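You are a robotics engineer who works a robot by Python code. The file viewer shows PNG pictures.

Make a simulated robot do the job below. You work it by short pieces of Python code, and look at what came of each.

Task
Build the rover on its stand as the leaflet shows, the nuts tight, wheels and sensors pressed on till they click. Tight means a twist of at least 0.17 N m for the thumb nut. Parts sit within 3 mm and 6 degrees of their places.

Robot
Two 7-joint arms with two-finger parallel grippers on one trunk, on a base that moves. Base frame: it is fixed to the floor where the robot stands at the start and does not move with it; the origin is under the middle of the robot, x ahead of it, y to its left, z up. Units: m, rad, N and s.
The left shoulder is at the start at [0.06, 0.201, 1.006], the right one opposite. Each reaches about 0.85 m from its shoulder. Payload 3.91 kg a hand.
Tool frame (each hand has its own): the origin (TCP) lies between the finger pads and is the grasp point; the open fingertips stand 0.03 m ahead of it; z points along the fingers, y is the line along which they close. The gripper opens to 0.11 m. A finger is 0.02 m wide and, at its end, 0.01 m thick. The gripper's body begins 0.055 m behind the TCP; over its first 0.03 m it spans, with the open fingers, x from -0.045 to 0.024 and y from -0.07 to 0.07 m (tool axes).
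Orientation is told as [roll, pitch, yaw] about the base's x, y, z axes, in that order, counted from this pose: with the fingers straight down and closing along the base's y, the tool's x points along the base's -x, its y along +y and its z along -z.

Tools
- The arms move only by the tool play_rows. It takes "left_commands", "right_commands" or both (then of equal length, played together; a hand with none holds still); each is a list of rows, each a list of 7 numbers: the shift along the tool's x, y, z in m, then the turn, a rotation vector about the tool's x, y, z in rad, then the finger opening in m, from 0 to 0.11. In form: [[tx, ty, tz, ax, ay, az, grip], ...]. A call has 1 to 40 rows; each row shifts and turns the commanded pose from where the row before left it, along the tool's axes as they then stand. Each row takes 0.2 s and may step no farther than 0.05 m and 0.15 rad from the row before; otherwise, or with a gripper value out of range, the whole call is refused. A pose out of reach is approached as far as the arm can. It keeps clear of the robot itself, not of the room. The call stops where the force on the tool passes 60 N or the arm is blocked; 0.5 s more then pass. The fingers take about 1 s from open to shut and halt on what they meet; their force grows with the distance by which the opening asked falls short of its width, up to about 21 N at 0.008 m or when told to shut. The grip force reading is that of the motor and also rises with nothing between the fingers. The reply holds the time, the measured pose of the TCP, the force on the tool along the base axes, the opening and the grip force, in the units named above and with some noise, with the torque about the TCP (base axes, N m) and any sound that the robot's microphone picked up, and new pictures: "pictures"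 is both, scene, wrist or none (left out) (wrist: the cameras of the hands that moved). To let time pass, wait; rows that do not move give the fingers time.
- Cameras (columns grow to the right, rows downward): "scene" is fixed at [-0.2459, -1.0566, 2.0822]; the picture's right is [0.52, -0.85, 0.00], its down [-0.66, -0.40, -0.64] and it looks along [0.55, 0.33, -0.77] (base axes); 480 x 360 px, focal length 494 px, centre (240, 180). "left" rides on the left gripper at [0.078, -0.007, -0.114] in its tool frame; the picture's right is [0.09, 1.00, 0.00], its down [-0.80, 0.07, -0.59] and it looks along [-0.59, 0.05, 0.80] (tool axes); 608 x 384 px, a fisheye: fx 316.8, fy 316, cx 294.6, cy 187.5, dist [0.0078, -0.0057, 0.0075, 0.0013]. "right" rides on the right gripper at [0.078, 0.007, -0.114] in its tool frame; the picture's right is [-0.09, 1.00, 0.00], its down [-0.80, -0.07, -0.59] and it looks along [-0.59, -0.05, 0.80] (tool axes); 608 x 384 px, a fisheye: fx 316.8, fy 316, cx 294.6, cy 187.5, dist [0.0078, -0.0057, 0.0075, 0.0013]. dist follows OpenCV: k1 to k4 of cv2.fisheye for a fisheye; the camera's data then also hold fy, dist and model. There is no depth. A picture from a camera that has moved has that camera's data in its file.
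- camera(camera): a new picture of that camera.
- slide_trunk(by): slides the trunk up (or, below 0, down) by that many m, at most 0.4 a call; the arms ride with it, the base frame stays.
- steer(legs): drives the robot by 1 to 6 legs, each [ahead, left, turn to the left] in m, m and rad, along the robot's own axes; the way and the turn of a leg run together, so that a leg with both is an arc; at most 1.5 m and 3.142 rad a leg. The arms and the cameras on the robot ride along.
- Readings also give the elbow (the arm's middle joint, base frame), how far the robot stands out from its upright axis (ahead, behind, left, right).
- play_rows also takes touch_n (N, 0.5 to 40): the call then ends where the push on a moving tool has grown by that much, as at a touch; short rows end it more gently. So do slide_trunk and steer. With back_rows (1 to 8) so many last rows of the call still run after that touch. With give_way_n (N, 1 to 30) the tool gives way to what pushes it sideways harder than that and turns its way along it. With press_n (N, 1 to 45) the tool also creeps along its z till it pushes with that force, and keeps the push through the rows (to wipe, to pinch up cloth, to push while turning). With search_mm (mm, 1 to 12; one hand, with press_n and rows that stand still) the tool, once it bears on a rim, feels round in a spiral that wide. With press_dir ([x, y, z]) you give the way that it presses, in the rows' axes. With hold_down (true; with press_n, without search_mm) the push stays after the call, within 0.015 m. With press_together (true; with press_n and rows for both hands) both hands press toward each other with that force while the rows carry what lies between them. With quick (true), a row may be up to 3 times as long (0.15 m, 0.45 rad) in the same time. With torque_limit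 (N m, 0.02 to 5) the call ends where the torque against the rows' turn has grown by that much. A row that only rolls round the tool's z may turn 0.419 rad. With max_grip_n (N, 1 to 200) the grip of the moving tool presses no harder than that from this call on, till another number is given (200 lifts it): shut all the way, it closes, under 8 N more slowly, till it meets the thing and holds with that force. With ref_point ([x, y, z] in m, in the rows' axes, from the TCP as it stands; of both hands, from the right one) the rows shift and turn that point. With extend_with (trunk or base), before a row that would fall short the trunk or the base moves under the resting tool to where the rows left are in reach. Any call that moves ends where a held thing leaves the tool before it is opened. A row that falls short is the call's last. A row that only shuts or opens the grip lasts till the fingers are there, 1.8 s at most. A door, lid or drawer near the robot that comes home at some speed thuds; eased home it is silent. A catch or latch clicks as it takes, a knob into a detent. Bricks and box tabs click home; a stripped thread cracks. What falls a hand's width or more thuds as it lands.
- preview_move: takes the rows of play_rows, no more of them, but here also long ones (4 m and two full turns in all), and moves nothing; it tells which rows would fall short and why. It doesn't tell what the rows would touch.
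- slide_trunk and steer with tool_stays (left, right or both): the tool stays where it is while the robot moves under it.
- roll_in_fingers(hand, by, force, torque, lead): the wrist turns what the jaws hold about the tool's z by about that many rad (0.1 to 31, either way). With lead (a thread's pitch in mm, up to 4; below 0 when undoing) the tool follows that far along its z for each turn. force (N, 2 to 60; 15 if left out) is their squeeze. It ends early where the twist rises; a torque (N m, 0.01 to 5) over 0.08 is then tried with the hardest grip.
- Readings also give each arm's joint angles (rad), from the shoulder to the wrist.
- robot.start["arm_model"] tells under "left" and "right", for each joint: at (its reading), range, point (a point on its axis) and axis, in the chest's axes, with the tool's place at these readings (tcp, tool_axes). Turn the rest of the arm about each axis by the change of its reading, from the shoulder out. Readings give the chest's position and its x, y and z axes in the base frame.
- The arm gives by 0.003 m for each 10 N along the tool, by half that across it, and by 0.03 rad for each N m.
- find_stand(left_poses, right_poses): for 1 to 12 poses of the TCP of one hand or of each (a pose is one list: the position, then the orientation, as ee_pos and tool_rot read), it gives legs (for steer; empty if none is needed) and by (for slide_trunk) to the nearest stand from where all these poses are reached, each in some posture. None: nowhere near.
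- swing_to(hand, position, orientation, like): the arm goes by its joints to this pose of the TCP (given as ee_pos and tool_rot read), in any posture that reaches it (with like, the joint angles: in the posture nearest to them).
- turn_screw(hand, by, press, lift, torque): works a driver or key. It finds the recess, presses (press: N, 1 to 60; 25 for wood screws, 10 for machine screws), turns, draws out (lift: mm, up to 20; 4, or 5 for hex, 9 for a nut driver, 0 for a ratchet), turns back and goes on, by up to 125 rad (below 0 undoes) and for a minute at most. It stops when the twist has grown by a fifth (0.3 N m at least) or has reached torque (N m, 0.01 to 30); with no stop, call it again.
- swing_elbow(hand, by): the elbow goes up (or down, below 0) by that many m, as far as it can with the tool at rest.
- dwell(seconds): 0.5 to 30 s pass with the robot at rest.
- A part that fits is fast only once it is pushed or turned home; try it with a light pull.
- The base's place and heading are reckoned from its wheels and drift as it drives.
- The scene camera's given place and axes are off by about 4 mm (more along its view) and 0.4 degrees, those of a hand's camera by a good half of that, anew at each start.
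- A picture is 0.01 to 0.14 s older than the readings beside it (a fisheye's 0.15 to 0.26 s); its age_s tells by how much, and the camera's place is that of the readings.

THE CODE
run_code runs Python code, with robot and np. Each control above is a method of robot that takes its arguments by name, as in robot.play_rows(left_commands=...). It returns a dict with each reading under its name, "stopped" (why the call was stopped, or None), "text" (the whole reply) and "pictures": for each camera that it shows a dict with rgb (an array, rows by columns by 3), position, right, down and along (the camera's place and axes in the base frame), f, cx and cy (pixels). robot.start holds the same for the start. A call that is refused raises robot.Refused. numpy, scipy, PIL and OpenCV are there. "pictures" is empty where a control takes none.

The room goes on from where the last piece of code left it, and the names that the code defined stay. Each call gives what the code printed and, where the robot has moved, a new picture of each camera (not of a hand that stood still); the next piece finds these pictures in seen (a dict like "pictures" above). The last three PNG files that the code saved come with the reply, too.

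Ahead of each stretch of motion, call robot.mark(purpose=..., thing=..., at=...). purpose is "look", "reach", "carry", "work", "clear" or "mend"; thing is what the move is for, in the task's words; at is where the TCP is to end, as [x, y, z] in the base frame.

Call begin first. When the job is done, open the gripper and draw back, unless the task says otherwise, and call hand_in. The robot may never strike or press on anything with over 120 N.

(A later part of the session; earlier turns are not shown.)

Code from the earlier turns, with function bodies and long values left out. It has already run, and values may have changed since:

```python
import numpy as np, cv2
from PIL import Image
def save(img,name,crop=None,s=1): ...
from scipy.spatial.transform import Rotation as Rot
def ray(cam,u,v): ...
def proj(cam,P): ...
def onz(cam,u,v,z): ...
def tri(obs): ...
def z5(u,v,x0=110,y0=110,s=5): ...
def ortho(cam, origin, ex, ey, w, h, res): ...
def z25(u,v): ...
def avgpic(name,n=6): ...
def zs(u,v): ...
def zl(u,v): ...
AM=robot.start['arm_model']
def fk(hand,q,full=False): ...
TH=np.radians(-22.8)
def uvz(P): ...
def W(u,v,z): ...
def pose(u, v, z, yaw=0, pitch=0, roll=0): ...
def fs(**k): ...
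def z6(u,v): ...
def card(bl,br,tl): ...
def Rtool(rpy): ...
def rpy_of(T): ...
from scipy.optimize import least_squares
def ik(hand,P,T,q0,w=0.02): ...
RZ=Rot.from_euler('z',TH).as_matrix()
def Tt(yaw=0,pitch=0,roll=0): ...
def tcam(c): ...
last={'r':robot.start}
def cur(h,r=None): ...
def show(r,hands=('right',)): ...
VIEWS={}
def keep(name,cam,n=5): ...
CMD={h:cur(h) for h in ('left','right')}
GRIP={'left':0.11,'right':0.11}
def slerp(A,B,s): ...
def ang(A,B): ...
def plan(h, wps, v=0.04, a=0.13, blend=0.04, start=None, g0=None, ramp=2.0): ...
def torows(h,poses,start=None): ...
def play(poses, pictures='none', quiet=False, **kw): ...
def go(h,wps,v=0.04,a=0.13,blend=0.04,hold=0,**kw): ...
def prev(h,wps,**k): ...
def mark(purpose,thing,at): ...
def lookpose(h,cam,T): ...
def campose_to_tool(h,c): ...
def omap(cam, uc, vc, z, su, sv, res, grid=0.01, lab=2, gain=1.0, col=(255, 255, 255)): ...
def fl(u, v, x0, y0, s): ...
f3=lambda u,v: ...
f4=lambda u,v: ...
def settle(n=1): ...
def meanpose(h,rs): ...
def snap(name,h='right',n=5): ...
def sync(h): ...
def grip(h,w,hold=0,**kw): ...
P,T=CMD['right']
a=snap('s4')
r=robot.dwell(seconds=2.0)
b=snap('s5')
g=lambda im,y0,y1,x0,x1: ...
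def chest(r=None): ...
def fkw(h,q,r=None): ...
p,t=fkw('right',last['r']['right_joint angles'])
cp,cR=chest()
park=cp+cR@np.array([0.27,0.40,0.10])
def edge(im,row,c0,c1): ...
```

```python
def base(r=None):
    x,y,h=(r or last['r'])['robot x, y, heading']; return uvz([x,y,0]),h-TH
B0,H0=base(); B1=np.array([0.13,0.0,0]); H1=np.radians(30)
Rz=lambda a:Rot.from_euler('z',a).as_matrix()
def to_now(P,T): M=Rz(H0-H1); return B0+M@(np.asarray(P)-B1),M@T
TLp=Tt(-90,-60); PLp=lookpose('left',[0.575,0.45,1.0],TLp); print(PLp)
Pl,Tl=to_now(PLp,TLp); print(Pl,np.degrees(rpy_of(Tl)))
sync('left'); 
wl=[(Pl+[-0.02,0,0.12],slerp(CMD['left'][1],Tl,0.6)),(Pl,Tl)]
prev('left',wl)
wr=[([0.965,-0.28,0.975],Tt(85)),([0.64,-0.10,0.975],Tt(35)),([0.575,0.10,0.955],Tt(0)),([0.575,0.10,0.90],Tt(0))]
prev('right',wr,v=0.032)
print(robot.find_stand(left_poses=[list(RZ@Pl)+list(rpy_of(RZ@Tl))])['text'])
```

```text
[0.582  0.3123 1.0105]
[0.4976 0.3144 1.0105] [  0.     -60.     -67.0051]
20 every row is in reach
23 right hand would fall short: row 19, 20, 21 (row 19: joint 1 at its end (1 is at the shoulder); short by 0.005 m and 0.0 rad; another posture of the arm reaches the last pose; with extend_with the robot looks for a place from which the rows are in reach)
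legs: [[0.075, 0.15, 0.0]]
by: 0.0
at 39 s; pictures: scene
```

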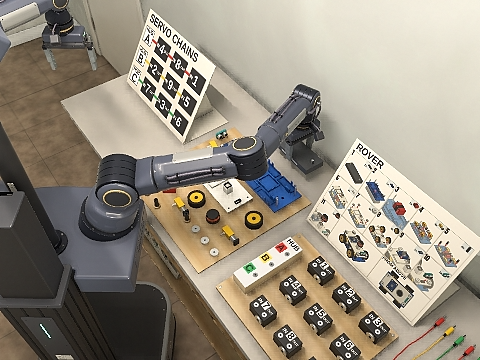

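```python
def elbow_w(h,q,r=None):
    cp,cR=chest(r); return cp+cR@fk(h,q,True)[2][3]
def family(h,P,T,q0,cpR=None,steps=14,dq=0.2):
    cp,cR=cpR or chest(); p=cR.T@(np.asarray(P)-cp); t=cR.T@T; out=[]
    q,e,_=ik(h,p,t,np.array(q0,float))
    for sgn in (1,-1):
        qq=q.copy()
        for k in range(steps):
            q1=qq.copy(); q1[2]+=sgn*dq
            def f(x):
                a,b=fk(h,x); return np.r_[(a-p)*5,Rot.from_matrix(b@t.T).as_rotvec(),0.3*(x[2]-q1[2])]
            r=least_squares(f,q1); qq=r.x
            if r.cost>1e-6: break
            out.append(qq.copy())
    out.append(q); out.sort(key=lambda x:x[2])
    rg=np.array(AM[h]['range'])
    for x in out: print(np.round(x,2),'elbow',(cp+cR@fk(h,x,True)[2][3]).round(3),'margin',np.minimum(x-rg[:,0],rg[:,1]-x).min().round(2))
q=last['r']['right_joint angles']; print(uvz(last['r']['right_elbow']))
family('right',*cur('right'),q,dq=0.3,steps=8)
print(); family('right',[0.575,0.10,0.9],Tt(0),[-1,-0.2,-0.8,1.9,-0.5,1.5,1],dq=0.3,steps=6)
```

```text
[ 0.6814 -0.4007  1.1679]
[-2.57 -0.97 -4.24  0.95  0.76  1.25 -1.97] elbow [ 0.71  -0.161  1.235] margin -1.68
[-2.48 -0.87 -3.94  0.95  0.48  1.17 -1.86] elbow [ 0.705 -0.195  1.257] margin -1.38
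[-2.37 -0.8  -3.64  0.95  0.21  1.13 -1.74] elbow [ 0.701 -0.229  1.268] margin -1.08
[-2.23 -0.77 -3.34  0.95 -0.04  1.12 -1.62] elbow [ 0.697 -0.263  1.271] margin -0.78
[-2.09 -0.76 -3.04  0.95 -0.29  1.14 -1.5 ] elbow [ 0.693 -0.295  1.266] margin -0.48
[-1.95 -0.79 -2.74  0.95 -0.53  1.18 -1.39] elbow [ 0.691 -0.326  1.254] margin -0.18
[-1.83 -0.84 -2.44  0.95 -0.77  1.25 -1.3 ] elbow [ 0.688 -0.355  1.234] margin 0.12
[-1.73 -0.93 -2.14  0.95 -1.03  1.35 -1.22] elbow [ 0.687 -0.381  1.204] margin 0.42
[-1.67 -1.05 -1.84  0.95 -1.29  1.48 -1.16] elbow [ 0.687 -0.399  1.164] margin 0.42
[-1.65 -1.19 -1.54  0.95 -1.58  1.63 -1.14] elbow [ 0.689 -0.406  1.117] margin 0.28
[-1.68 -1.34 -1.24  0.95 -1.89  1.79 -1.17] elbow [ 0.693 -0.395  1.067] margin 0.13
[-1.75 -1.47 -0.94  0.95 -2.21  1.94 -1.25] elbow [ 0.698 -0.369  1.024] margin -0.01
[-1.85 -1.58 -0.64  0.95 -2.57  2.04 -1.37] elbow [ 0.704 -0.33   0.993] margin -0.11
[-1.98 -1.64 -0.34  0.95 -2.93  2.1  -1.54] elbow [ 0.71  -0.285  0.976] margin -0.18
[-2.12 -1.67 -0.04  0.95 -3.31  2.11 -1.72] elbow [ 0.715 -0.238  0.976] margin -0.44
[-2.26 -1.66  0.26  0.95 -3.67  2.06 -1.88] elbow [ 0.72  -0.193  0.99 ] margin -0.81
[-2.39 -1.6   0.56  0.95 -4.01  1.96 -2.01] elbow [ 0.723 -0.154  1.018] margin -1.15

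[-0.76  2.37 -2.33  1.95  1.98  2.15  0.18] elbow [0.318 0.054 0.935] margin -0.31
[-0.94  2.18 -2.03  1.95  1.78  1.9   0.09] elbow [0.281 0.074 1.003] margin -0.12
[-1.05  1.87 -1.73  1.95  1.57  1.55  0.05] elbow [0.264 0.084 1.11 ] margin 0.19
[-1.05  1.49 -1.43  1.95  1.3   1.14  0.11] elbow [0.293 0.069 1.234] margin 0.57
[-0.95  1.15 -1.13  1.95  0.96  0.8   0.31] elbow [0.362 0.033 1.323] margin 0.71
[-0.77  0.92 -0.83  1.95  0.52  0.6   0.65] elbow [ 0.435 -0.005  1.363] margin 0.71
[-0.56  0.79 -0.53  1.95  0.04  0.53  1.05] elbow [ 0.496 -0.038  1.374] margin 0.71
[-0.33  0.73 -0.23  1.95 -0.37  0.56  1.4 ] elbow [ 0.547 -0.065  1.368] margin 0.71
[-0.09  0.71  0.07  1.95 -0.69  0.65  1.66] elbow [ 0.592 -0.088  1.353] margin 0.71
[ 0.14  0.75  0.37  1.95 -0.93  0.78  1.84] elbow [ 0.634 -0.111  1.327] margin 0.71
[ 0.37  0.84  0.67  1.95 -1.14  0.95  1.98] elbow [ 0.676 -0.133  1.286] margin 0.71
[ 0.57  1.01  0.97  1.95 -1.33  1.19  2.07] elbow [ 0.714 -0.154  1.221] margin 0.71
[ 0.71  1.29  1.27  1.95 -1.55  1.52  2.12] elbow [ 0.737 -0.166  1.121] margin 0.49
at 39 s; pictures: none, as the robot has not moved
```

```python
for via in ([0.64,-0.17,0.975],[0.62,-0.22,0.99],[0.68,-0.15,1.05],[0.70,-0.2,1.10]):
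  for yw in (60,20):
    print(via,yw,end=' '); prev('right',[([0.965,-0.28,0.975],Tt(85)),(via,Tt(yw)),([0.575,0.10,0.955],Tt(0)),([0.575,0.10,0.89],Tt(0))],v=0.032)
family('right',[0.64,-0.15,0.985],Tt(35),[-1.3,-0.5,-1.4,2.0,-0.8,1.0,0],dq=0.3,steps=7)
q0=np.array(last['r']['right_joint angles']); cp,cR=chest()
q1,_,_=ik('right',cR.T@(np.array([0.575,0.10,0.975])-cp),cR.T@Tt(0),np.array([-0.33,0.73,-0.23,1.95,-0.37,0.56,1.4]))
for s in np.linspace(0,1,9):
    p,t=fkw('right',q0+s*(q1-q0)); print(p,np.degrees(rpy_of(t)).round(0))
```

```text
[0.64, -0.17, 0.975] 60 25 right hand would fall short: row 21, 22 (row 21: joint 1 at its end (1 is at the shoulder); short by 0.016 m and 0.052 rad; another posture of the arm reaches the last pose; with extend_with the robot looks for a place from which the rows are in reach)
[0.64, -0.17, 0.975] 20 25 right hand would fall short: row 21, 22 (row 21: joint 1 at its end (1 is at the shoulder); short by 0.016 m and 0.017 rad; another posture of the arm reaches the last pose; with extend_with the robot looks for a place from which the rows are in reach)
[0.62, -0.22, 0.99] 60 26 every row is in reach
[0.62, -0.22, 0.99] 20 26 every row is in reach
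[0.68, -0.15, 1.05] 60 24 every row is in reach
[0.68, -0.15, 1.05] 20 24 every row is in reach
[0.7, -0.2, 1.1] 60 26 every row is in reach
[0.7, -0.2, 1.1] 20 26 every row is in reach
[-3.07  0.01 -3.56  2.32 -0.49  0.72  0.18] elbow [ 0.495 -0.297  1.424] margin -0.99
[-2.77  0.01 -3.26  2.32 -0.48  0.72  0.18] elbow [ 0.494 -0.296  1.424] margin -0.69
[-2.47  0.01 -2.96  2.32 -0.48  0.72  0.17] elbow [ 0.494 -0.295  1.425] margin -0.39
[-2.16  0.01 -2.66  2.32 -0.47  0.72  0.16] elbow [ 0.494 -0.293  1.425] margin -0.09
[-1.86  0.02 -2.36  2.32 -0.46  0.71  0.16] elbow [ 0.493 -0.292  1.426] margin 0.21
[-1.55  0.02 -2.06  2.32 -0.45  0.71  0.14] elbow [ 0.491 -0.289  1.427] margin 0.33
[-1.23  0.07 -1.76  2.32 -0.38  0.69  0.07] elbow [ 0.486 -0.275  1.431] margin 0.33
[-1.1  -0.24 -1.46  2.32 -0.78  0.88  0.47] elbow [ 0.527 -0.362  1.39 ] margin 0.33
[-0.68 -0.03 -1.16  2.32 -0.52  0.73  0.21] elbow [ 0.498 -0.303  1.422] margin 0.33
[-0.37 -0.02 -0.86  2.32 -0.5   0.73  0.19] elbow [ 0.496 -0.299  1.423] margin 0.33
[-0.07 -0.01 -0.56  2.32 -0.49  0.72  0.18] elbow [ 0.495 -0.297  1.424] margin 0.33
[ 0.23 -0.01 -0.26  2.32 -0.48  0.72  0.18] elbow [ 0.495 -0.296  1.424] margin 0.33
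[ 0.53 -0.01  0.04  2.32 -0.48  0.72  0.17] elbow [ 0.494 -0.295  1.425] margin 0.33
[ 0.84 -0.01  0.34  2.32 -0.47  0.72  0.17] elbow [ 0.494 -0.294  1.425] margin 0.33
[ 1.14 -0.01  0.64  2.32 -0.47  0.72  0.16] elbow [ 0.493 -0.293  1.425] margin 0.33
[ 0.9768 -0.289   0.9343] [-0. -0. 87.]
[ 0.9828 -0.2824  1.0646] [-11. -12.  71.]
[ 0.9589 -0.2472  1.185 ] [-16. -24.  61.]
[ 0.9117 -0.1796  1.2706] [-16. -34.  53.]
[ 0.8525 -0.0889  1.3021] [-12. -39.  45.]
[0.79   0.0041 1.2729] [ -4. -37.  36.]
[0.7262 0.0756 1.1922] [  3. -29.  25.]
[0.6565 0.1087 1.083 ] [  5. -15.  14.]
[0.575 0.1   0.975] [ 0. -0. -0.]
at 39 s; pictures: scene
```

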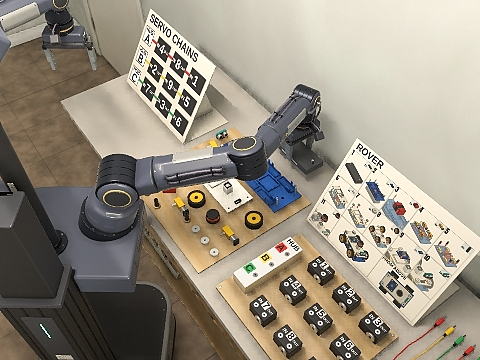

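```python
wr=[([0.965,-0.28,0.985],Tt(85)),([0.68,-0.15,1.05],Tt(40)),([0.575,0.10,0.965],Tt(0)),([0.575,0.10,0.905],Tt(0))]
pr=plan('right',wr,v=0.03); pl=plan('left',wl,v=0.04,a=0.14)
n=max(len(pr),len(pl)); pr+= [pr[-1]]*(n-len(pr)); pl+=[pl[-1]]*(n-len(pl))
t=robot.preview_move(left_commands=torows('left',pl),right_commands=torows('right',pr))['text']; print(n,t)
if 'every row' in t:
    mark('carry','the stand',[0.575,0.10,0.884])
    r=play({'right':pr,'left':pl}); print(uvz(r['right_elbow']),uvz(r['left_elbow']))
```

```text
26 every row is in reach
right aim [0.575 0.1   0.905] err mm [ 238.5 -311.8  120.5] deg [ 0.03 -0.4  60.67]
left aim [0.4976 0.3144 1.0105] err mm [-16.4 -32.8 137.8] deg [ 4.96 39.97 59.75]
STOPPED: stopped in row 10 (right hand): the held thing left the tool; the commanded pose is now the measured one
right P [ 0.8135 -0.2118  1.0255] rpy [-0.2 -0.3 60.7] F [ 0.8 -0.9 -0.4] M [ 0.03  0.01 -0.03] w 0.0242 g 0.2 q [-1.35 -0.55 -1.73  1.7  -0.9   1.28 -0.34]
left P [0.4812 0.2816 1.1483] rpy [-19.1 -24.    8.7] F [-0.3 -0.5  0.8] M [0.09 0.02 0.03] w 0.1098 g 0.0 q [-0.1   0.53  0.27  1.41  0.02  1.12 -0.53]
t 42.0 ["left joints allow a turn about the tool's z of: [3.142, -4.014]", "right joints allow a turn about the tool's z of: [3.665, -2.793]", 'stopped in row 10 (right hand): the held thing left the tool; the commanded pose is now the measured one']
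[ 0.586  -0.4122  1.3167] [0.112  0.2036 1.3894]
at 42 s; pictures: scene, right, left
```

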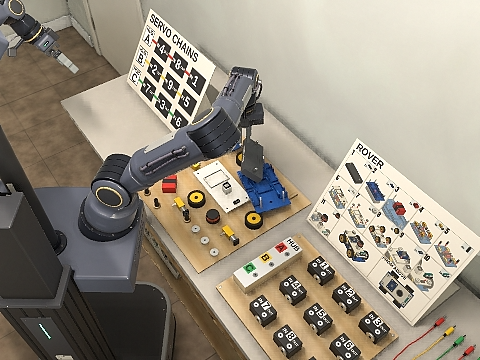

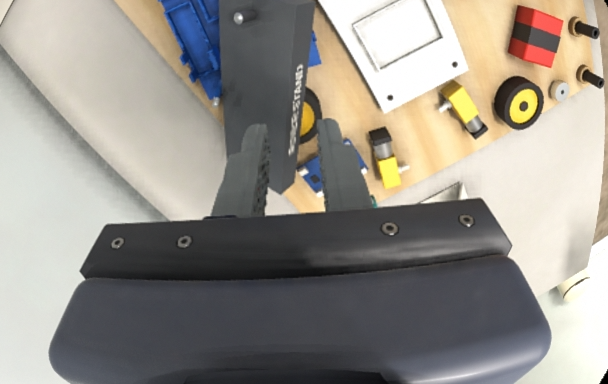

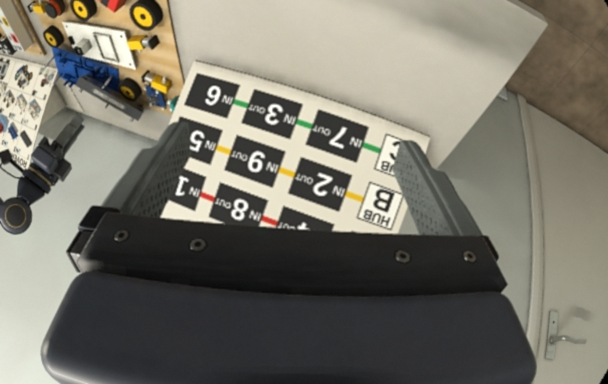

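```python
r=robot.dwell(seconds=1.0); show(r)
c=snap('m1'); l=snap('m1l','left'); s=avgpic('scene',6); SM=tcam(s)
save(c['rgb'][::-1,::-1],'a.png',(0,150,608,384),2.5)
save(s['rgb'],'b.png',(160,100,320,250),7)
save(l['rgb'][::-1,::-1],'c.png',(400,230,608,384),6)
```

```text
right P [ 0.8139 -0.2106  1.0267] rpy [-0.7 -0.2 60.7] F [-0.1 -0.5  0.1] M [ 0.    0.   -0.01] w 0.0001 g 16.7 q [-1.35 -0.54 -1.73  1.71 -0.91  1.27 -0.34]
t 43.2 []
at 44 s; pictures: scene, a.png, b.png, c.png
```

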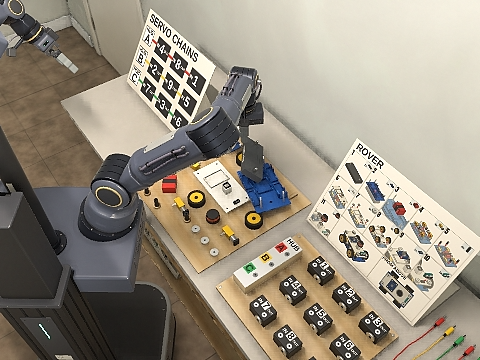

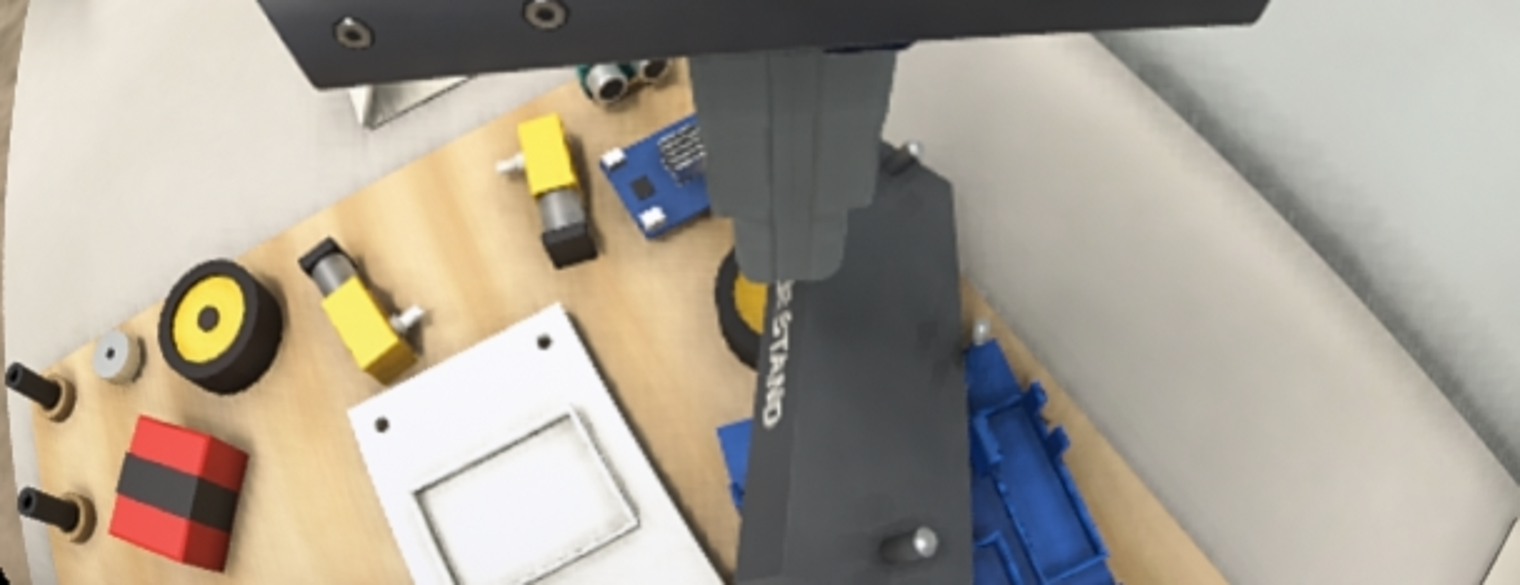

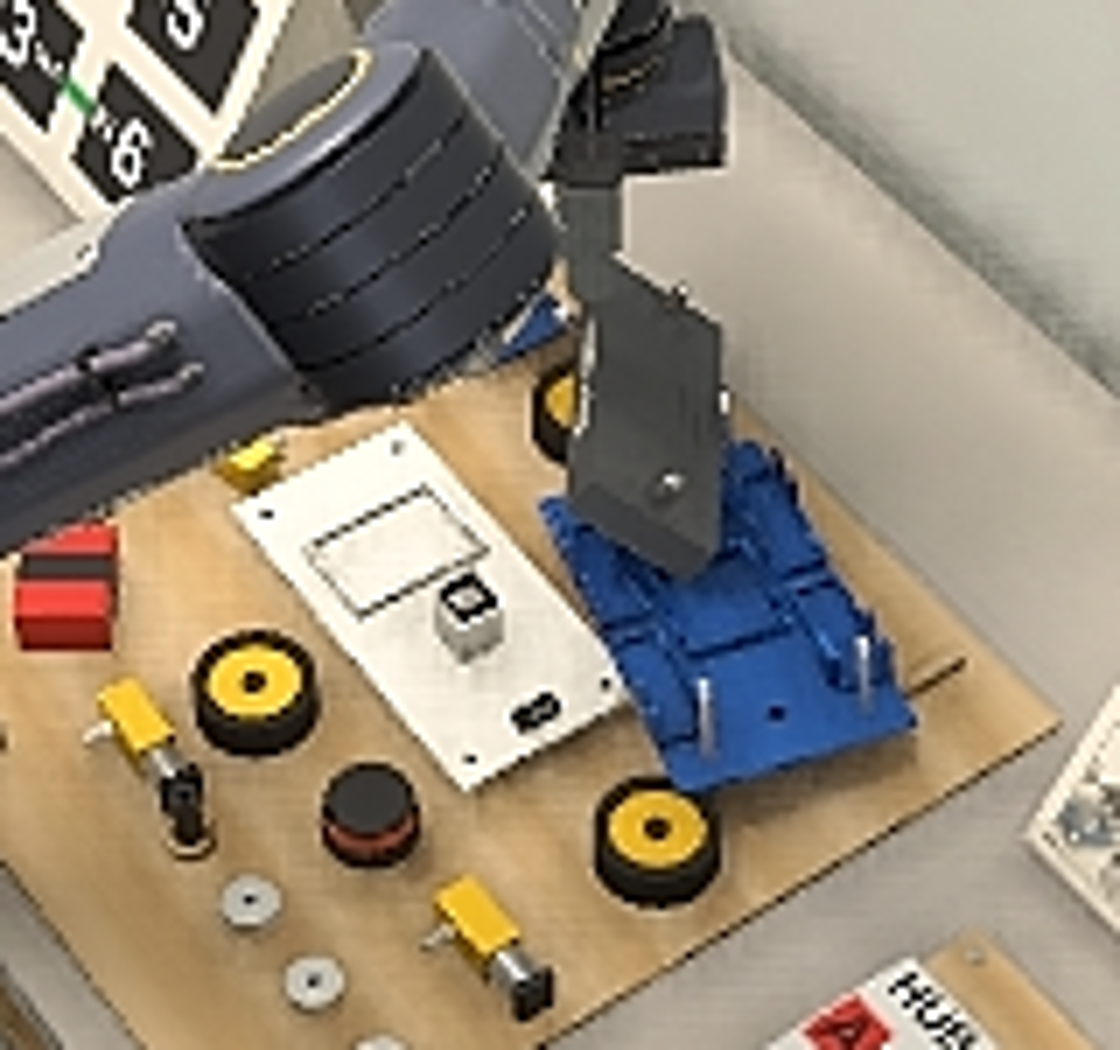

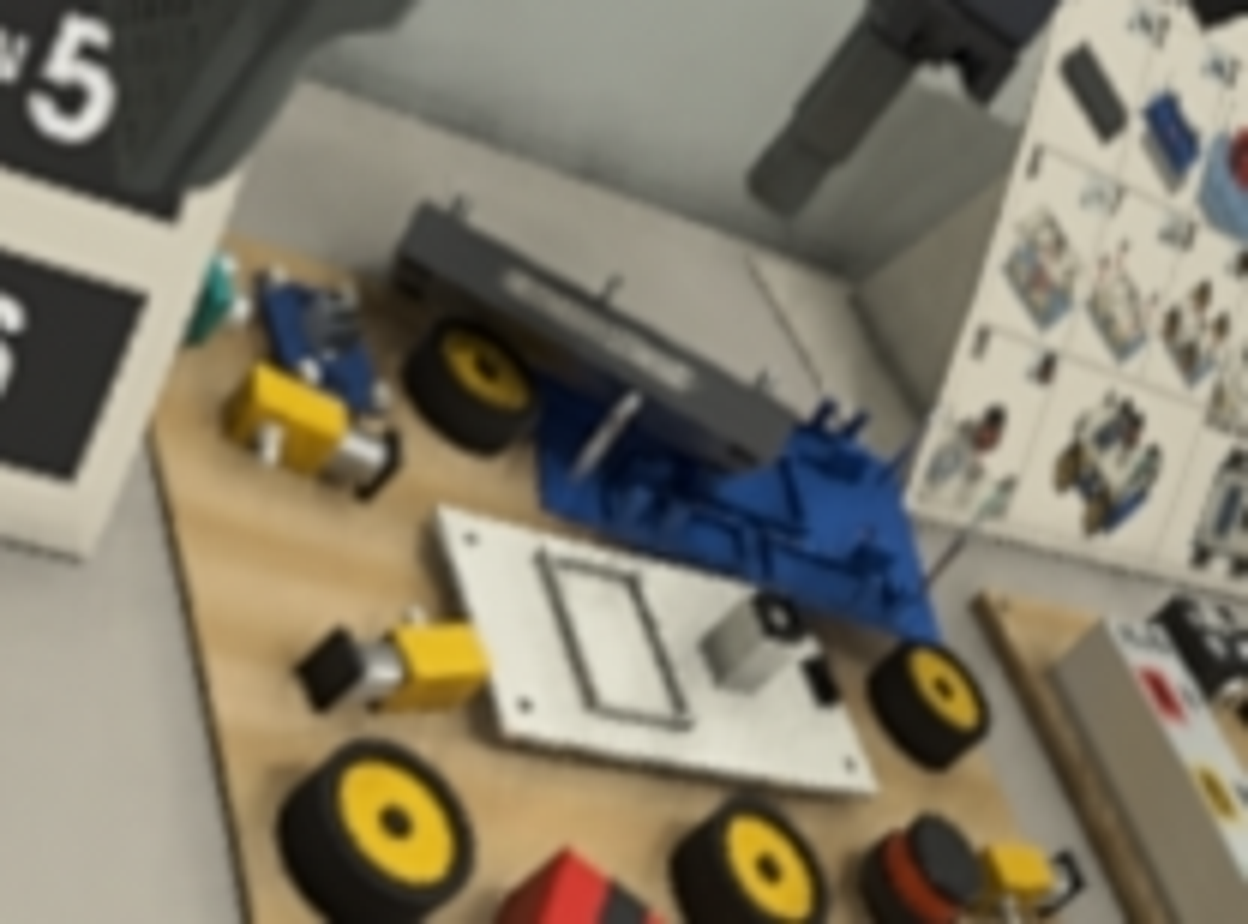

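```python
fs7=lambda u,v:z5(u,v,160,100,7); fr=lambda u,v:fl(u,v,0,150,2.5); fll=lambda u,v:fl(u,v,400,230,6)
m1=VIEWS['m1']; m1l=VIEWS['m1l']
print(tri([(SM,*fs7(672,481)),(m1,*fr(925,541)),(m1l,*fll(765,372))]))
print(tri([(SM,*fs7(683,290)),(m1,*fr(913,148)),(m1l,*fll(463,200))]))
# stand axes: x along its length (to the left end), y across (toward the robot), z up; origin at the top's middle
Ls,Ws,Hs=0.084,0.035,0.024
obs=[((-.072,0,.014),SM,fs7(672,481)),((-.072,0,.014),m1,fr(925,541)),((-.072,0,.014),m1l,fll(765,372)),
((.072,0,.014),SM,fs7(683,290)),((.072,0,.014),m1,fr(913,148)),((.072,0,.014),m1l,fll(463,200)),
((Ls,-Ws,0),SM,fs7(722,330)),((Ls,-Ws,0),m1,fr(952,183)),((-Ls,-Ws,0),SM,fs7(716,548)),((-Ls,-Ws,-Hs),SM,fs7(680,578)),
((Ls,Ws,0),m1l,fll(424,203)),((Ls,Ws,-Hs),m1l,fll(388,268)),((-Ls,Ws,-Hs),m1l,fll(750,476)),((-Ls,Ws,-Hs),SM,fs7(568,505)),((-.072,0,0),m1,fr(893,548))]
def fitpose(obs,x0):
    f=lambda x:np.concatenate([proj(c,x[:3]+Rot.from_rotvec(x[3:]).apply(p))-uv for p,c,uv in obs])
    r=least_squares(f,x0,loss='soft_l1',f_scale=1.0); return r.x[:3],Rot.from_rotvec(r.x[3:]).as_matrix(),f(r.x).reshape(-1,2)
Ps,Rs,e=fitpose(obs,np.r_[0.84,-0.21,0.92,0,0,1.0]); print(Ps,Rs,e.round(1).T)
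def drawlines(c,segs,crop,s,flip=False,col=(255,0,255),gain=1.0):
    x0,y0,x1,y1=crop; im=np.array(Image.fromarray(np.ascontiguousarray(c['rgb'][y0:y1,x0:x1])).resize((int((x1-x0)*s),int((y1-y0)*s)),Image.BICUBIC))
    if gain!=1: im=np.clip(255*(im/255.)**(1/gain),0,255).astype(np.uint8)
    for a,b in segs:
        uv=proj(c,np.linspace(a,b,12)); uv=((uv-[x0,y0]+.5)*s-.5)
        cv2.polylines(im,[np.round(uv*16).astype(np.int32)],False,col,1,cv2.LINE_AA,4)
    return np.ascontiguousarray(im[::-1,::-1]) if flip else im
def box(P,R,lo,hi):
    cs=[np.array([x,y,z]) for x in (lo[0],hi[0]) for y in (lo[1],hi[1]) for z in (lo[2],hi[2])]
    return [(P+R@a,P+R@b) for i,a in enumerate(cs) for b in cs[i+1:] if np.sum(a!=b)==1]
sg=box(Ps,Rs,(-Ls,-Ws,-Hs),(Ls,Ws,0))
save(drawlines(m1,sg,(150,0,450,230),4,True,gain=1.4),'a.png'); save(drawlines(SM,sg,(220,115,310,220),10,gain=1.4),'b.png'); save(drawlines(m1l,sg,(40,40,170,140),9,True,gain=1.5),'c.png')
```

```text
(array([ 0.8141, -0.2798,  0.9285]), [array([ 0.2, -0.3]), array([-0.1,  2. ]), array([-0.4, -0.8])])
(array([ 0.9028, -0.1705,  0.9052]), [array([-0. , -0.2]), array([-0.8,  1.4]), array([-0.2, -0.9])])
[ 0.851  -0.2218  0.9047] [[ 0.6173 -0.5792  0.5324]
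 [ 0.7668  0.5943 -0.2426]
 [-0.1759  0.558   0.811 ]] [[ 0.3 -0.6 -0.7 -0.1 -0.3  0.4  0.3 -0.   0.4  0.9  0.5 -0.3 -2.9 -1.3  1.2]
 [-0.2  1.1 -0.9  0.1  0.7 -1.4  0.1  0.1  0.8  1.1 -0.9  0.7  0.2  1.1 -0.4]]
at 44 s; pictures: a.png, b.png, c.png
```

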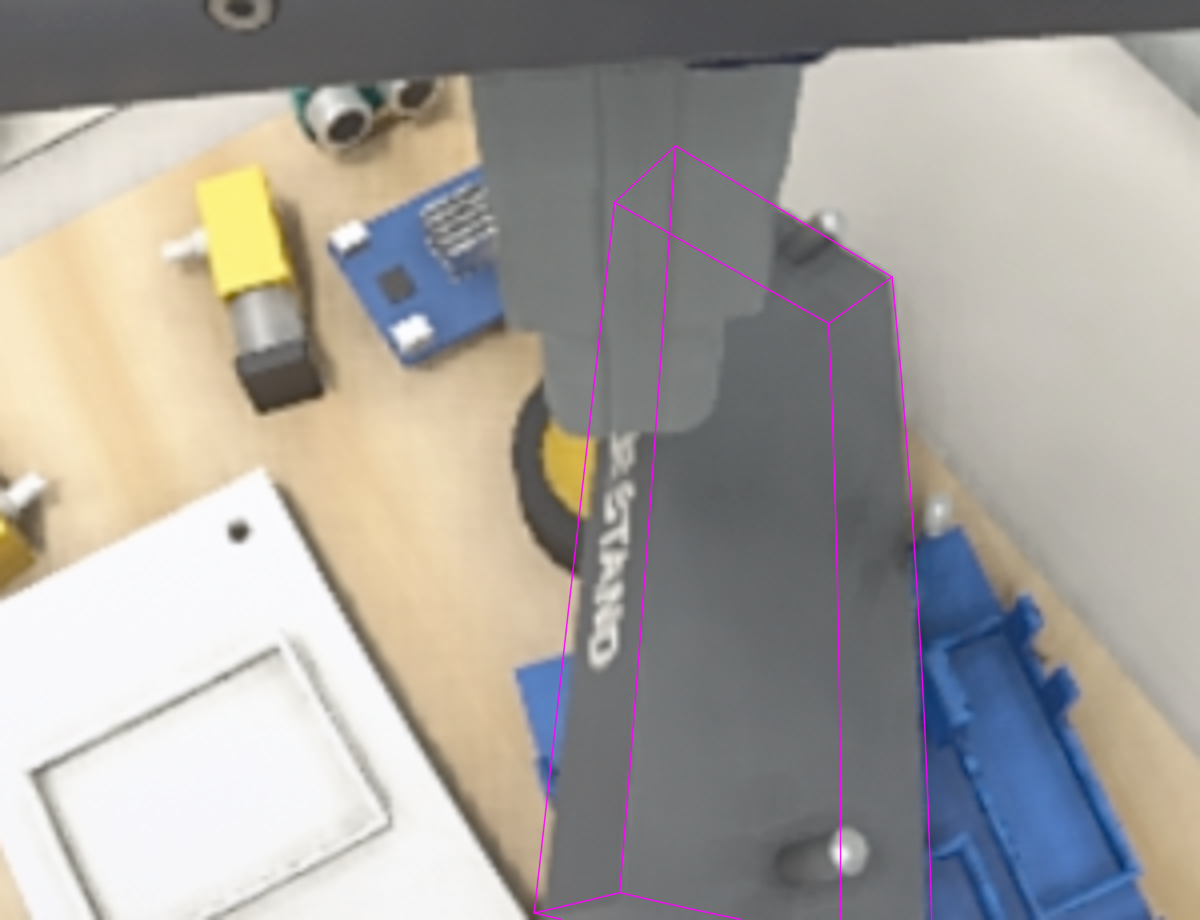

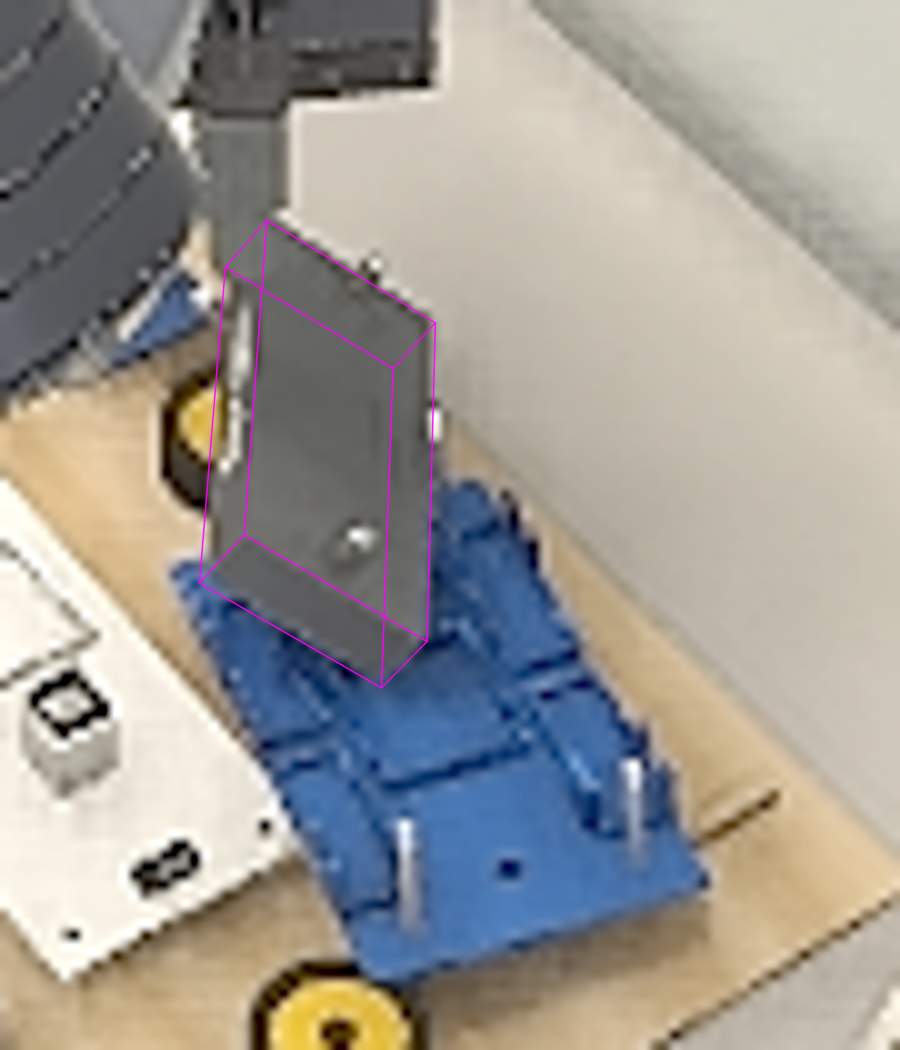

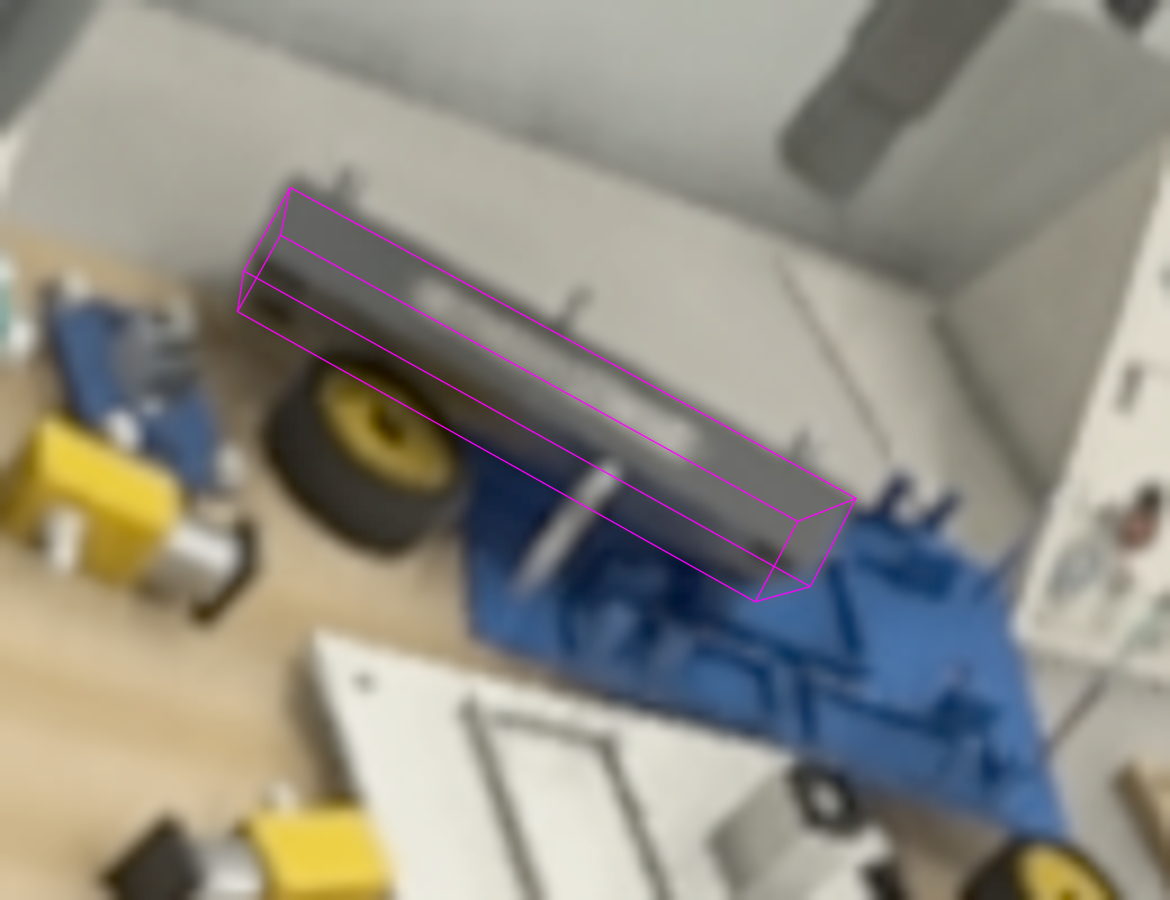

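```python
def toolview(c,z,res=0.0002,x0=-0.01,x1=0.09,y=0.06):
    # view of the plane at tool height z, columns along tool y, rows along tool x (camera side at the bottom)
    return ortho(c,c['P']+c['T']@np.array([(x0+x1)/2,0,z]),-c['T'][:,1],c['T'][:,0],int(2*y/res),int((x1-x0)/res),res)
for n in ('s2','s3','s4','s5'):
    c=VIEWS[n]; o=toolview(c,0.011).astype(float).mean(2); ws=[]
    for r0 in (200,260,320):
        d=np.abs(np.gradient(cv2.GaussianBlur(o,(0,0),1.5)[r0:r0+50].mean(0)))
        i=80+np.argmax(d[80:170]); j=430+np.argmax(d[430:520]); ws.append((j-i)*0.2)
    print(n,ws,c['P'][2])
toS=lambda P:Rs.T@(np.asarray(P)-Ps)
for k,o in {'stud FL tip':[(SM,*fs7(724,397)),(m1,*fr(982,329)),(m1l,*fll(617,278))],
 'stud NR tip':[(SM,*fs7(705,682)),(m1l,*fll(965,540))],
 'corner NL':[(SM,*fs7(540,501)),(m1,*fr(718,428)),(m1l,*fll(543,510))],
 'corner FL':[(SM,*fs7(757,440)),(m1,*fr(997,340))],
 'corner NR':[(SM,*fs7(680,793)),(m1l,*fll(944,643))],
 }.items():
    P,e=tri(o); print(k,P,e,'in stand axes',toS(P))
for p in ((640,398),(578,472)): print([toS(onz(m1l,*fll(*p),z)) for z in (0.86,0.90)])
```

```text
s2 [np.float64(70.4), np.float64(70.4), np.float64(70.4)] 0.8844
s3 [np.float64(71.4), np.float64(71.4), np.float64(71.2)] 0.8842
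s4 [np.float64(66.4), np.float64(66.60000000000001), np.float64(66.8)] 0.9319
s5 [np.float64(66.4), np.float64(66.8), np.float64(67.0)] 0.9318
stud FL tip [ 0.874  -0.2397  0.9107] [array([ 0. , -0.4]), array([-1.1,  1.3]), array([-0.2, -1.1])] in stand axes [-0.0005 -0.0206  0.0214]
stud NR tip [ 0.7551 -0.3776  0.9246] [array([-0.5,  0.8]), array([0.1, 1.2])] in stand axes [-0.1821 -0.0259  0.0029]
corner NL [ 0.7929 -0.2062  0.8577] [array([-0.2,  0.3]), array([-0.2,  0.6]), array([-0.1,  0.2])] in stand axes [-0.0156  0.0168 -0.0728]
corner FL [ 0.8951 -0.2398  0.8651] [array([-0.1,  0. ]), array([-0.3,  0.2])] in stand axes [ 0.0204 -0.0583 -0.0042]
corner NR [ 0.7326 -0.3942  0.8863] [array([ 0. , -0.1]), array([-0. , -0.1])] in stand axes [-0.202  -0.0441 -0.0362]
[array([-0.0369, -0.0863, -0.0037]), array([-0.0282,  0.0094, -0.0184])]
[array([-0.0225, -0.012 , -0.0517]), array([-0.0155,  0.0754, -0.061 ])]
at 44 s; pictures: none, as the robot has not moved
```

```python
def fingers(P,T,w):
    return box(P,T,(-0.01,w/2,-0.03),(0.01,w/2+0.01,0.03))+box(P,T,(-0.01,-w/2-0.01,-0.03),(0.01,-w/2,0.03))
ims=[drawlines(VIEWS[n],fingers(VIEWS[n]['P'],VIEWS[n]['T'],VIEWS[n]['w']),(130,90,470,220),4.4,True,gain=1.5) for n in ('s1','m1')]
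save(np.vstack(ims),'a.png')
xs,ys,zs_=Rs.T
Tg=np.array([-xs,-zs_,-ys]).T; print(np.linalg.det(Tg))
Pg=Ps+Rs@np.array([-0.002,0.030,-0.012]); Ppre=Pg-0.07*Tg[:,2]; print(Pg,Ppre)
def Tside(head,slope):  # tool z along the heading, sloping down; tool y (lower finger) down, camera on the right
    h,s=np.radians([head,slope]); z=np.array([np.cos(h)*np.cos(s),np.sin(h)*np.cos(s),-np.sin(s)]); x=np.array([np.sin(h),-np.cos(h),0]); return np.array([x,np.cross(z,x),z]).T
print(Tg,Tside(-45,34))
family('right',Pg,Tg,[0,0.6,0,2.1,-1,1,0],dq=0.4,steps=4)
print(); family('right',[0.575,0.085,0.885],Tside(90,32),[0,0.8,0,2.3,0,1,0],dq=0.4,steps=4)
prev('right',[(Ppre+[0,0,0.04],slerp(CMD['right'][1],Tg,0.8)),(Ppre,Tg),(Pg,Tg),(Pg+[0,0,0.09],Tside(-45,42)),([0.62,0.0,1.0],Tside(40,42)),([0.575,0.085,0.95],Tside(90,42)),([0.575,0.085,0.885],Tside(90,32))],v=0.05,a=0.15)
```

```text
0.9999999999999998
[ 0.826  -0.2026  0.912 ] [ 0.7854 -0.161   0.9511]
[[-0.6173 -0.5324  0.5792]
 [-0.7668  0.2426 -0.5943]
 [ 0.1759 -0.811  -0.558 ]] [[-0.7071 -0.3954  0.5862]
 [-0.7071  0.3954 -0.5862]
 [ 0.     -0.829  -0.5592]]
[-0.34  2.07 -1.89  2.02 -1.49 -0.74  1.67] elbow [0.449 0.09  0.988] margin -0.01
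[-0.4   1.56 -1.49  2.02 -2.02 -0.19  1.9 ] elbow [0.489 0.1   1.156] margin 0.5
[-0.26  1.09 -1.09  2.02 -1.44  0.39  1.05] elbow [0.559 0.02  1.281] margin 0.64
[-0.    0.82 -0.69  2.02 -1.66  0.76  1.06] elbow [ 0.612 -0.071  1.323] margin 0.64
[ 0.31  0.71 -0.29  2.02 -1.77  1.02  1.02] elbow [ 0.646 -0.145  1.326] margin 0.64
[ 0.63  0.69  0.11  2.02 -1.87  1.24  0.96] elbow [ 0.671 -0.208  1.309] margin 0.64
[ 0.95  0.75  0.51  2.02 -1.98  1.46  0.87] elbow [ 0.691 -0.271  1.273] margin 0.55
[ 1.24  0.94  0.91  2.02 -2.15  1.73  0.73] elbow [ 0.703 -0.337  1.205] margin 0.28
[ 1.44  1.32  1.31  2.02 -2.51  2.07  0.39] elbow [ 0.693 -0.389  1.074] margin -0.06

[-0.75  2.72 -1.79  2.37  0.34 -2.    0.32] elbow [ 0.306 -0.024  0.849] margin -0.66
[-0.77  2.02 -1.39  2.37 -0.28 -2.03 -0.53] elbow [0.333 0.102 1.04 ] margin -0.02
[-0.49  1.31 -0.99  2.37 -0.74 -1.6  -1.27] elbow [0.483 0.076 1.242] margin 0.29
[-0.13  0.98 -0.59  2.37 -0.84 -1.24 -1.63] elbow [ 0.592 -0.019  1.297] margin 0.29
[ 0.24  0.85 -0.19  2.37 -0.82 -0.98 -1.89] elbow [ 0.656 -0.105  1.294] margin 0.29
[ 0.62  0.86  0.21  2.37 -0.73 -0.77 -2.17] elbow [ 0.697 -0.185  1.264] margin 0.29
[ 0.99  0.99  0.61  2.37 -0.46 -0.57 -2.64] elbow [ 0.722 -0.27   1.201] margin 0.29
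[ 1.35  1.33  1.01  2.37  0.29 -0.51 -3.67] elbow [ 0.707 -0.36   1.072] margin -0.67
[ 1.62  2.07  1.41  2.37  0.83 -1.02 -4.73] elbow [ 0.571 -0.368  0.854] margin -1.72
28 every row is in reach
at 44 s; pictures: scene, a.png
```

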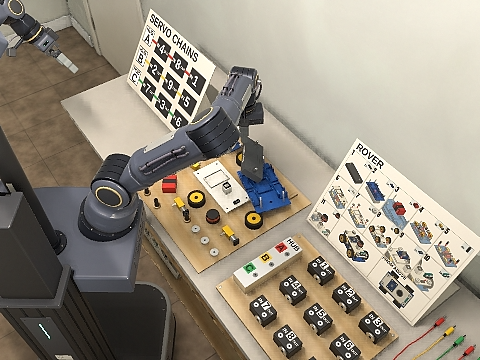

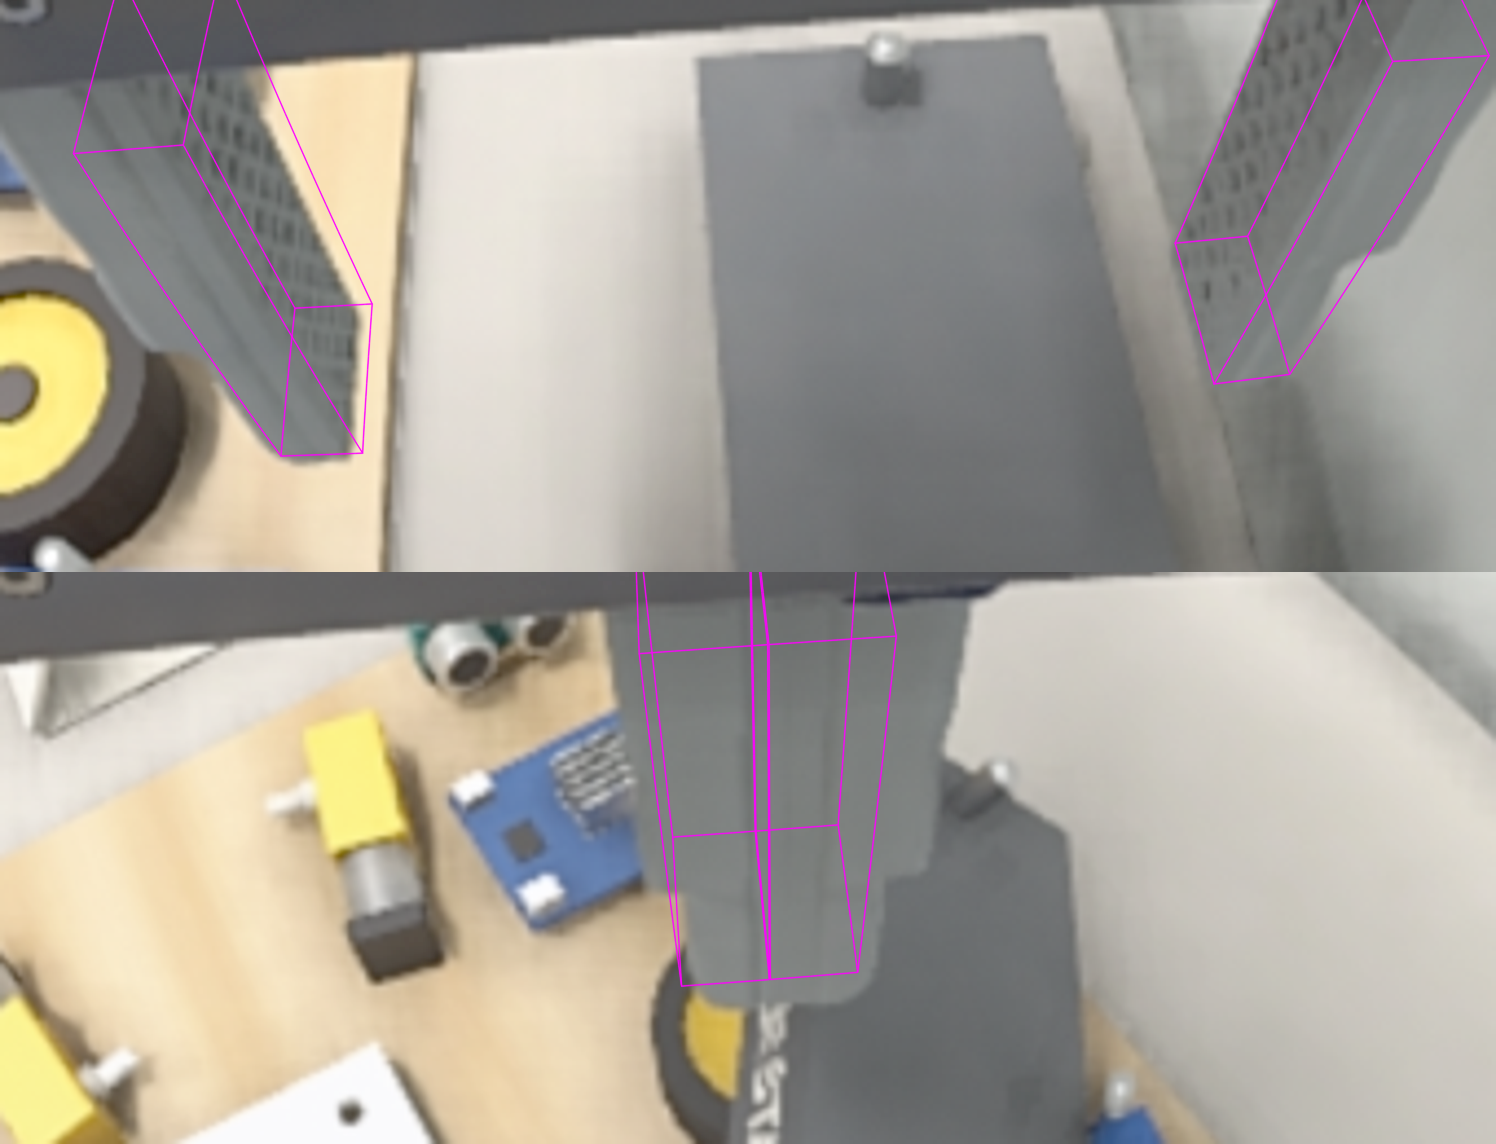

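```python
def handpts(P,T,w=0.11):
    pts=[(x,s*(w/2+0.01),0.03) for x in (-.01,.01) for s in (1,-1)]+[(x,y,z) for x in (-.045,.024) for y in (-.07,.07) for z in (-.055,-.1)]+[(0.105,y,z) for y in (-.02,.03) for z in (-.1,-.14)]+[(x,y,-0.205) for x,y in ((.06,0),(-.06,0),(0,.06),(0,-.06))]
    return P+np.array(pts)@T.T
def card_gap(pts):
    # distance to the servo card (leaning plane, V 0.015..0.43) and the leaflet
    out=[]
    for u0,v0,v1 in ((0.72,0.015,0.43),(0.857,-0.9,-0.48)):
        s=np.clip((pts[:,0]-u0)*0.5+(pts[:,2]-0.85)*0.866,0,0.3); q=np.stack([u0+0.5*s,np.clip(pts[:,1],v0,v1),0.85+0.866*s],1)
        out.append(np.linalg.norm(pts-q,axis=1).min())
    return min(out)
def simswing(h,P,T,like):
    cp,cR=chest(); q0=np.array(last['r'][h+'_joint angles']); q1,e,e2=ik(h,cR.T@(P-cp),cR.T@T,np.array(like,float)); print('goal',q1.round(2),round(e,4))
    for s in np.linspace(0,1,9):
        p,t=fkw(h,q0+s*(q1-q0)); hp=handpts(p,t,GRIP[h]); print(p.round(3),'z axis',t[:,2].round(2),'lowest',hp[:,2].min().round(3),'card',card_gap(hp).round(3),'maxU',hp[:,0].max().round(3))
    return q1
def swing(h,P,T,like):
    r=robot.swing_to(hand=h,position=[float(x) for x in RZ@P],orientation=[float(x) for x in rpy_of(RZ@T)],like=[float(x) for x in like]); show(r,(h,)); CMD[h]=(np.array(P),T); return r
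Pp=Ppre+[-0.005,0.005,0.02]
q1=simswing('right',Pp,Tg,[0.5,0.6,0,2.2,-1.8,1.1,1.0])
```

```text
goal [ 0.36  0.55  0.06  2.11 -1.62  1.3   0.91] 0.0
[ 0.812 -0.211  1.027] z axis [ 0.01 -0.   -1.  ] lowest 0.997 card 0.168 maxU 0.894
[ 0.816 -0.235  1.083] z axis [ 0.19 -0.14 -0.97] lowest 1.052 card 0.187 maxU 0.887
[ 0.813 -0.243  1.128] z axis [ 0.33 -0.3  -0.89] lowest 1.096 card 0.193 maxU 0.872
[ 0.81  -0.236  1.154] z axis [ 0.43 -0.45 -0.78] lowest 1.125 card 0.186 maxU 0.857
[ 0.808 -0.218  1.158] z axis [ 0.5  -0.56 -0.66] lowest 1.131 card 0.167 maxU 0.847
[ 0.809 -0.197  1.138] z axis [ 0.55 -0.63 -0.55] lowest 1.107 card 0.143 maxU 0.841
[ 0.808 -0.177  1.096] z axis [ 0.58 -0.65 -0.49] lowest 1.057 card 0.117 maxU 0.837
[ 0.8   -0.164  1.037] z axis [ 0.6  -0.63 -0.49] lowest 0.997 card 0.097 maxU 0.829
[ 0.78  -0.156  0.971] z axis [ 0.58 -0.59 -0.56] lowest 0.937 card 0.086 maxU 0.814
at 44 s; pictures: none, as the robot has not moved
```

```python
mark('mend','the stand',Pg)
GRIP['right']=0.0
swing('right',Pp,Tg,q1)
sync('right')
go('right',[(Ppre+0.012*Tg[:,2],Tg,0.036)],v=0.015)
c=snap('m2')
print(c['T'].T@(c['position']-c['P']),c['T'].T@c['along'],c['w'])
save(drawlines(c,sg,(100,0,500,230),3.6,True,gain=1.5),'a.png')
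save(drawlines(c,[],(100,0,500,230),3.6,True,gain=1.5),'b.png')
```

```text
right P [ 0.7797 -0.1555  0.9716] rpy [-55.7  10.2  51. ] F [ 0.  -0.6 -0.4] M [-0.02 -0.04  0.02] w 0.0001 g 16.1 q [ 0.33  0.55  0.03  2.11 -1.61  1.29  0.91]
t 47.9 []
right aim [ 0.7924 -0.1682  0.9444] err mm [ 0.9 -0.5  0.5] deg [0.22 0.2  0.29]
right P [ 0.7933 -0.1686  0.9449] rpy [-55.2  10.1  51.5] F [ 0.4 -0.1 -0.7] M [ 0.02 -0.02 -0.01] w 0.036 g 0.1 q [ 0.38  0.61 -0.01  2.09 -1.7   1.23  0.96]
t 49.4 ["right joints allow a turn about the tool's z of: [1.92, -3.84]"]
[ 0.0777  0.0088 -0.1133] [-0.5924 -0.0535  0.8039] 0.036
at 50 s; pictures: scene, right, a.png, b.png
```

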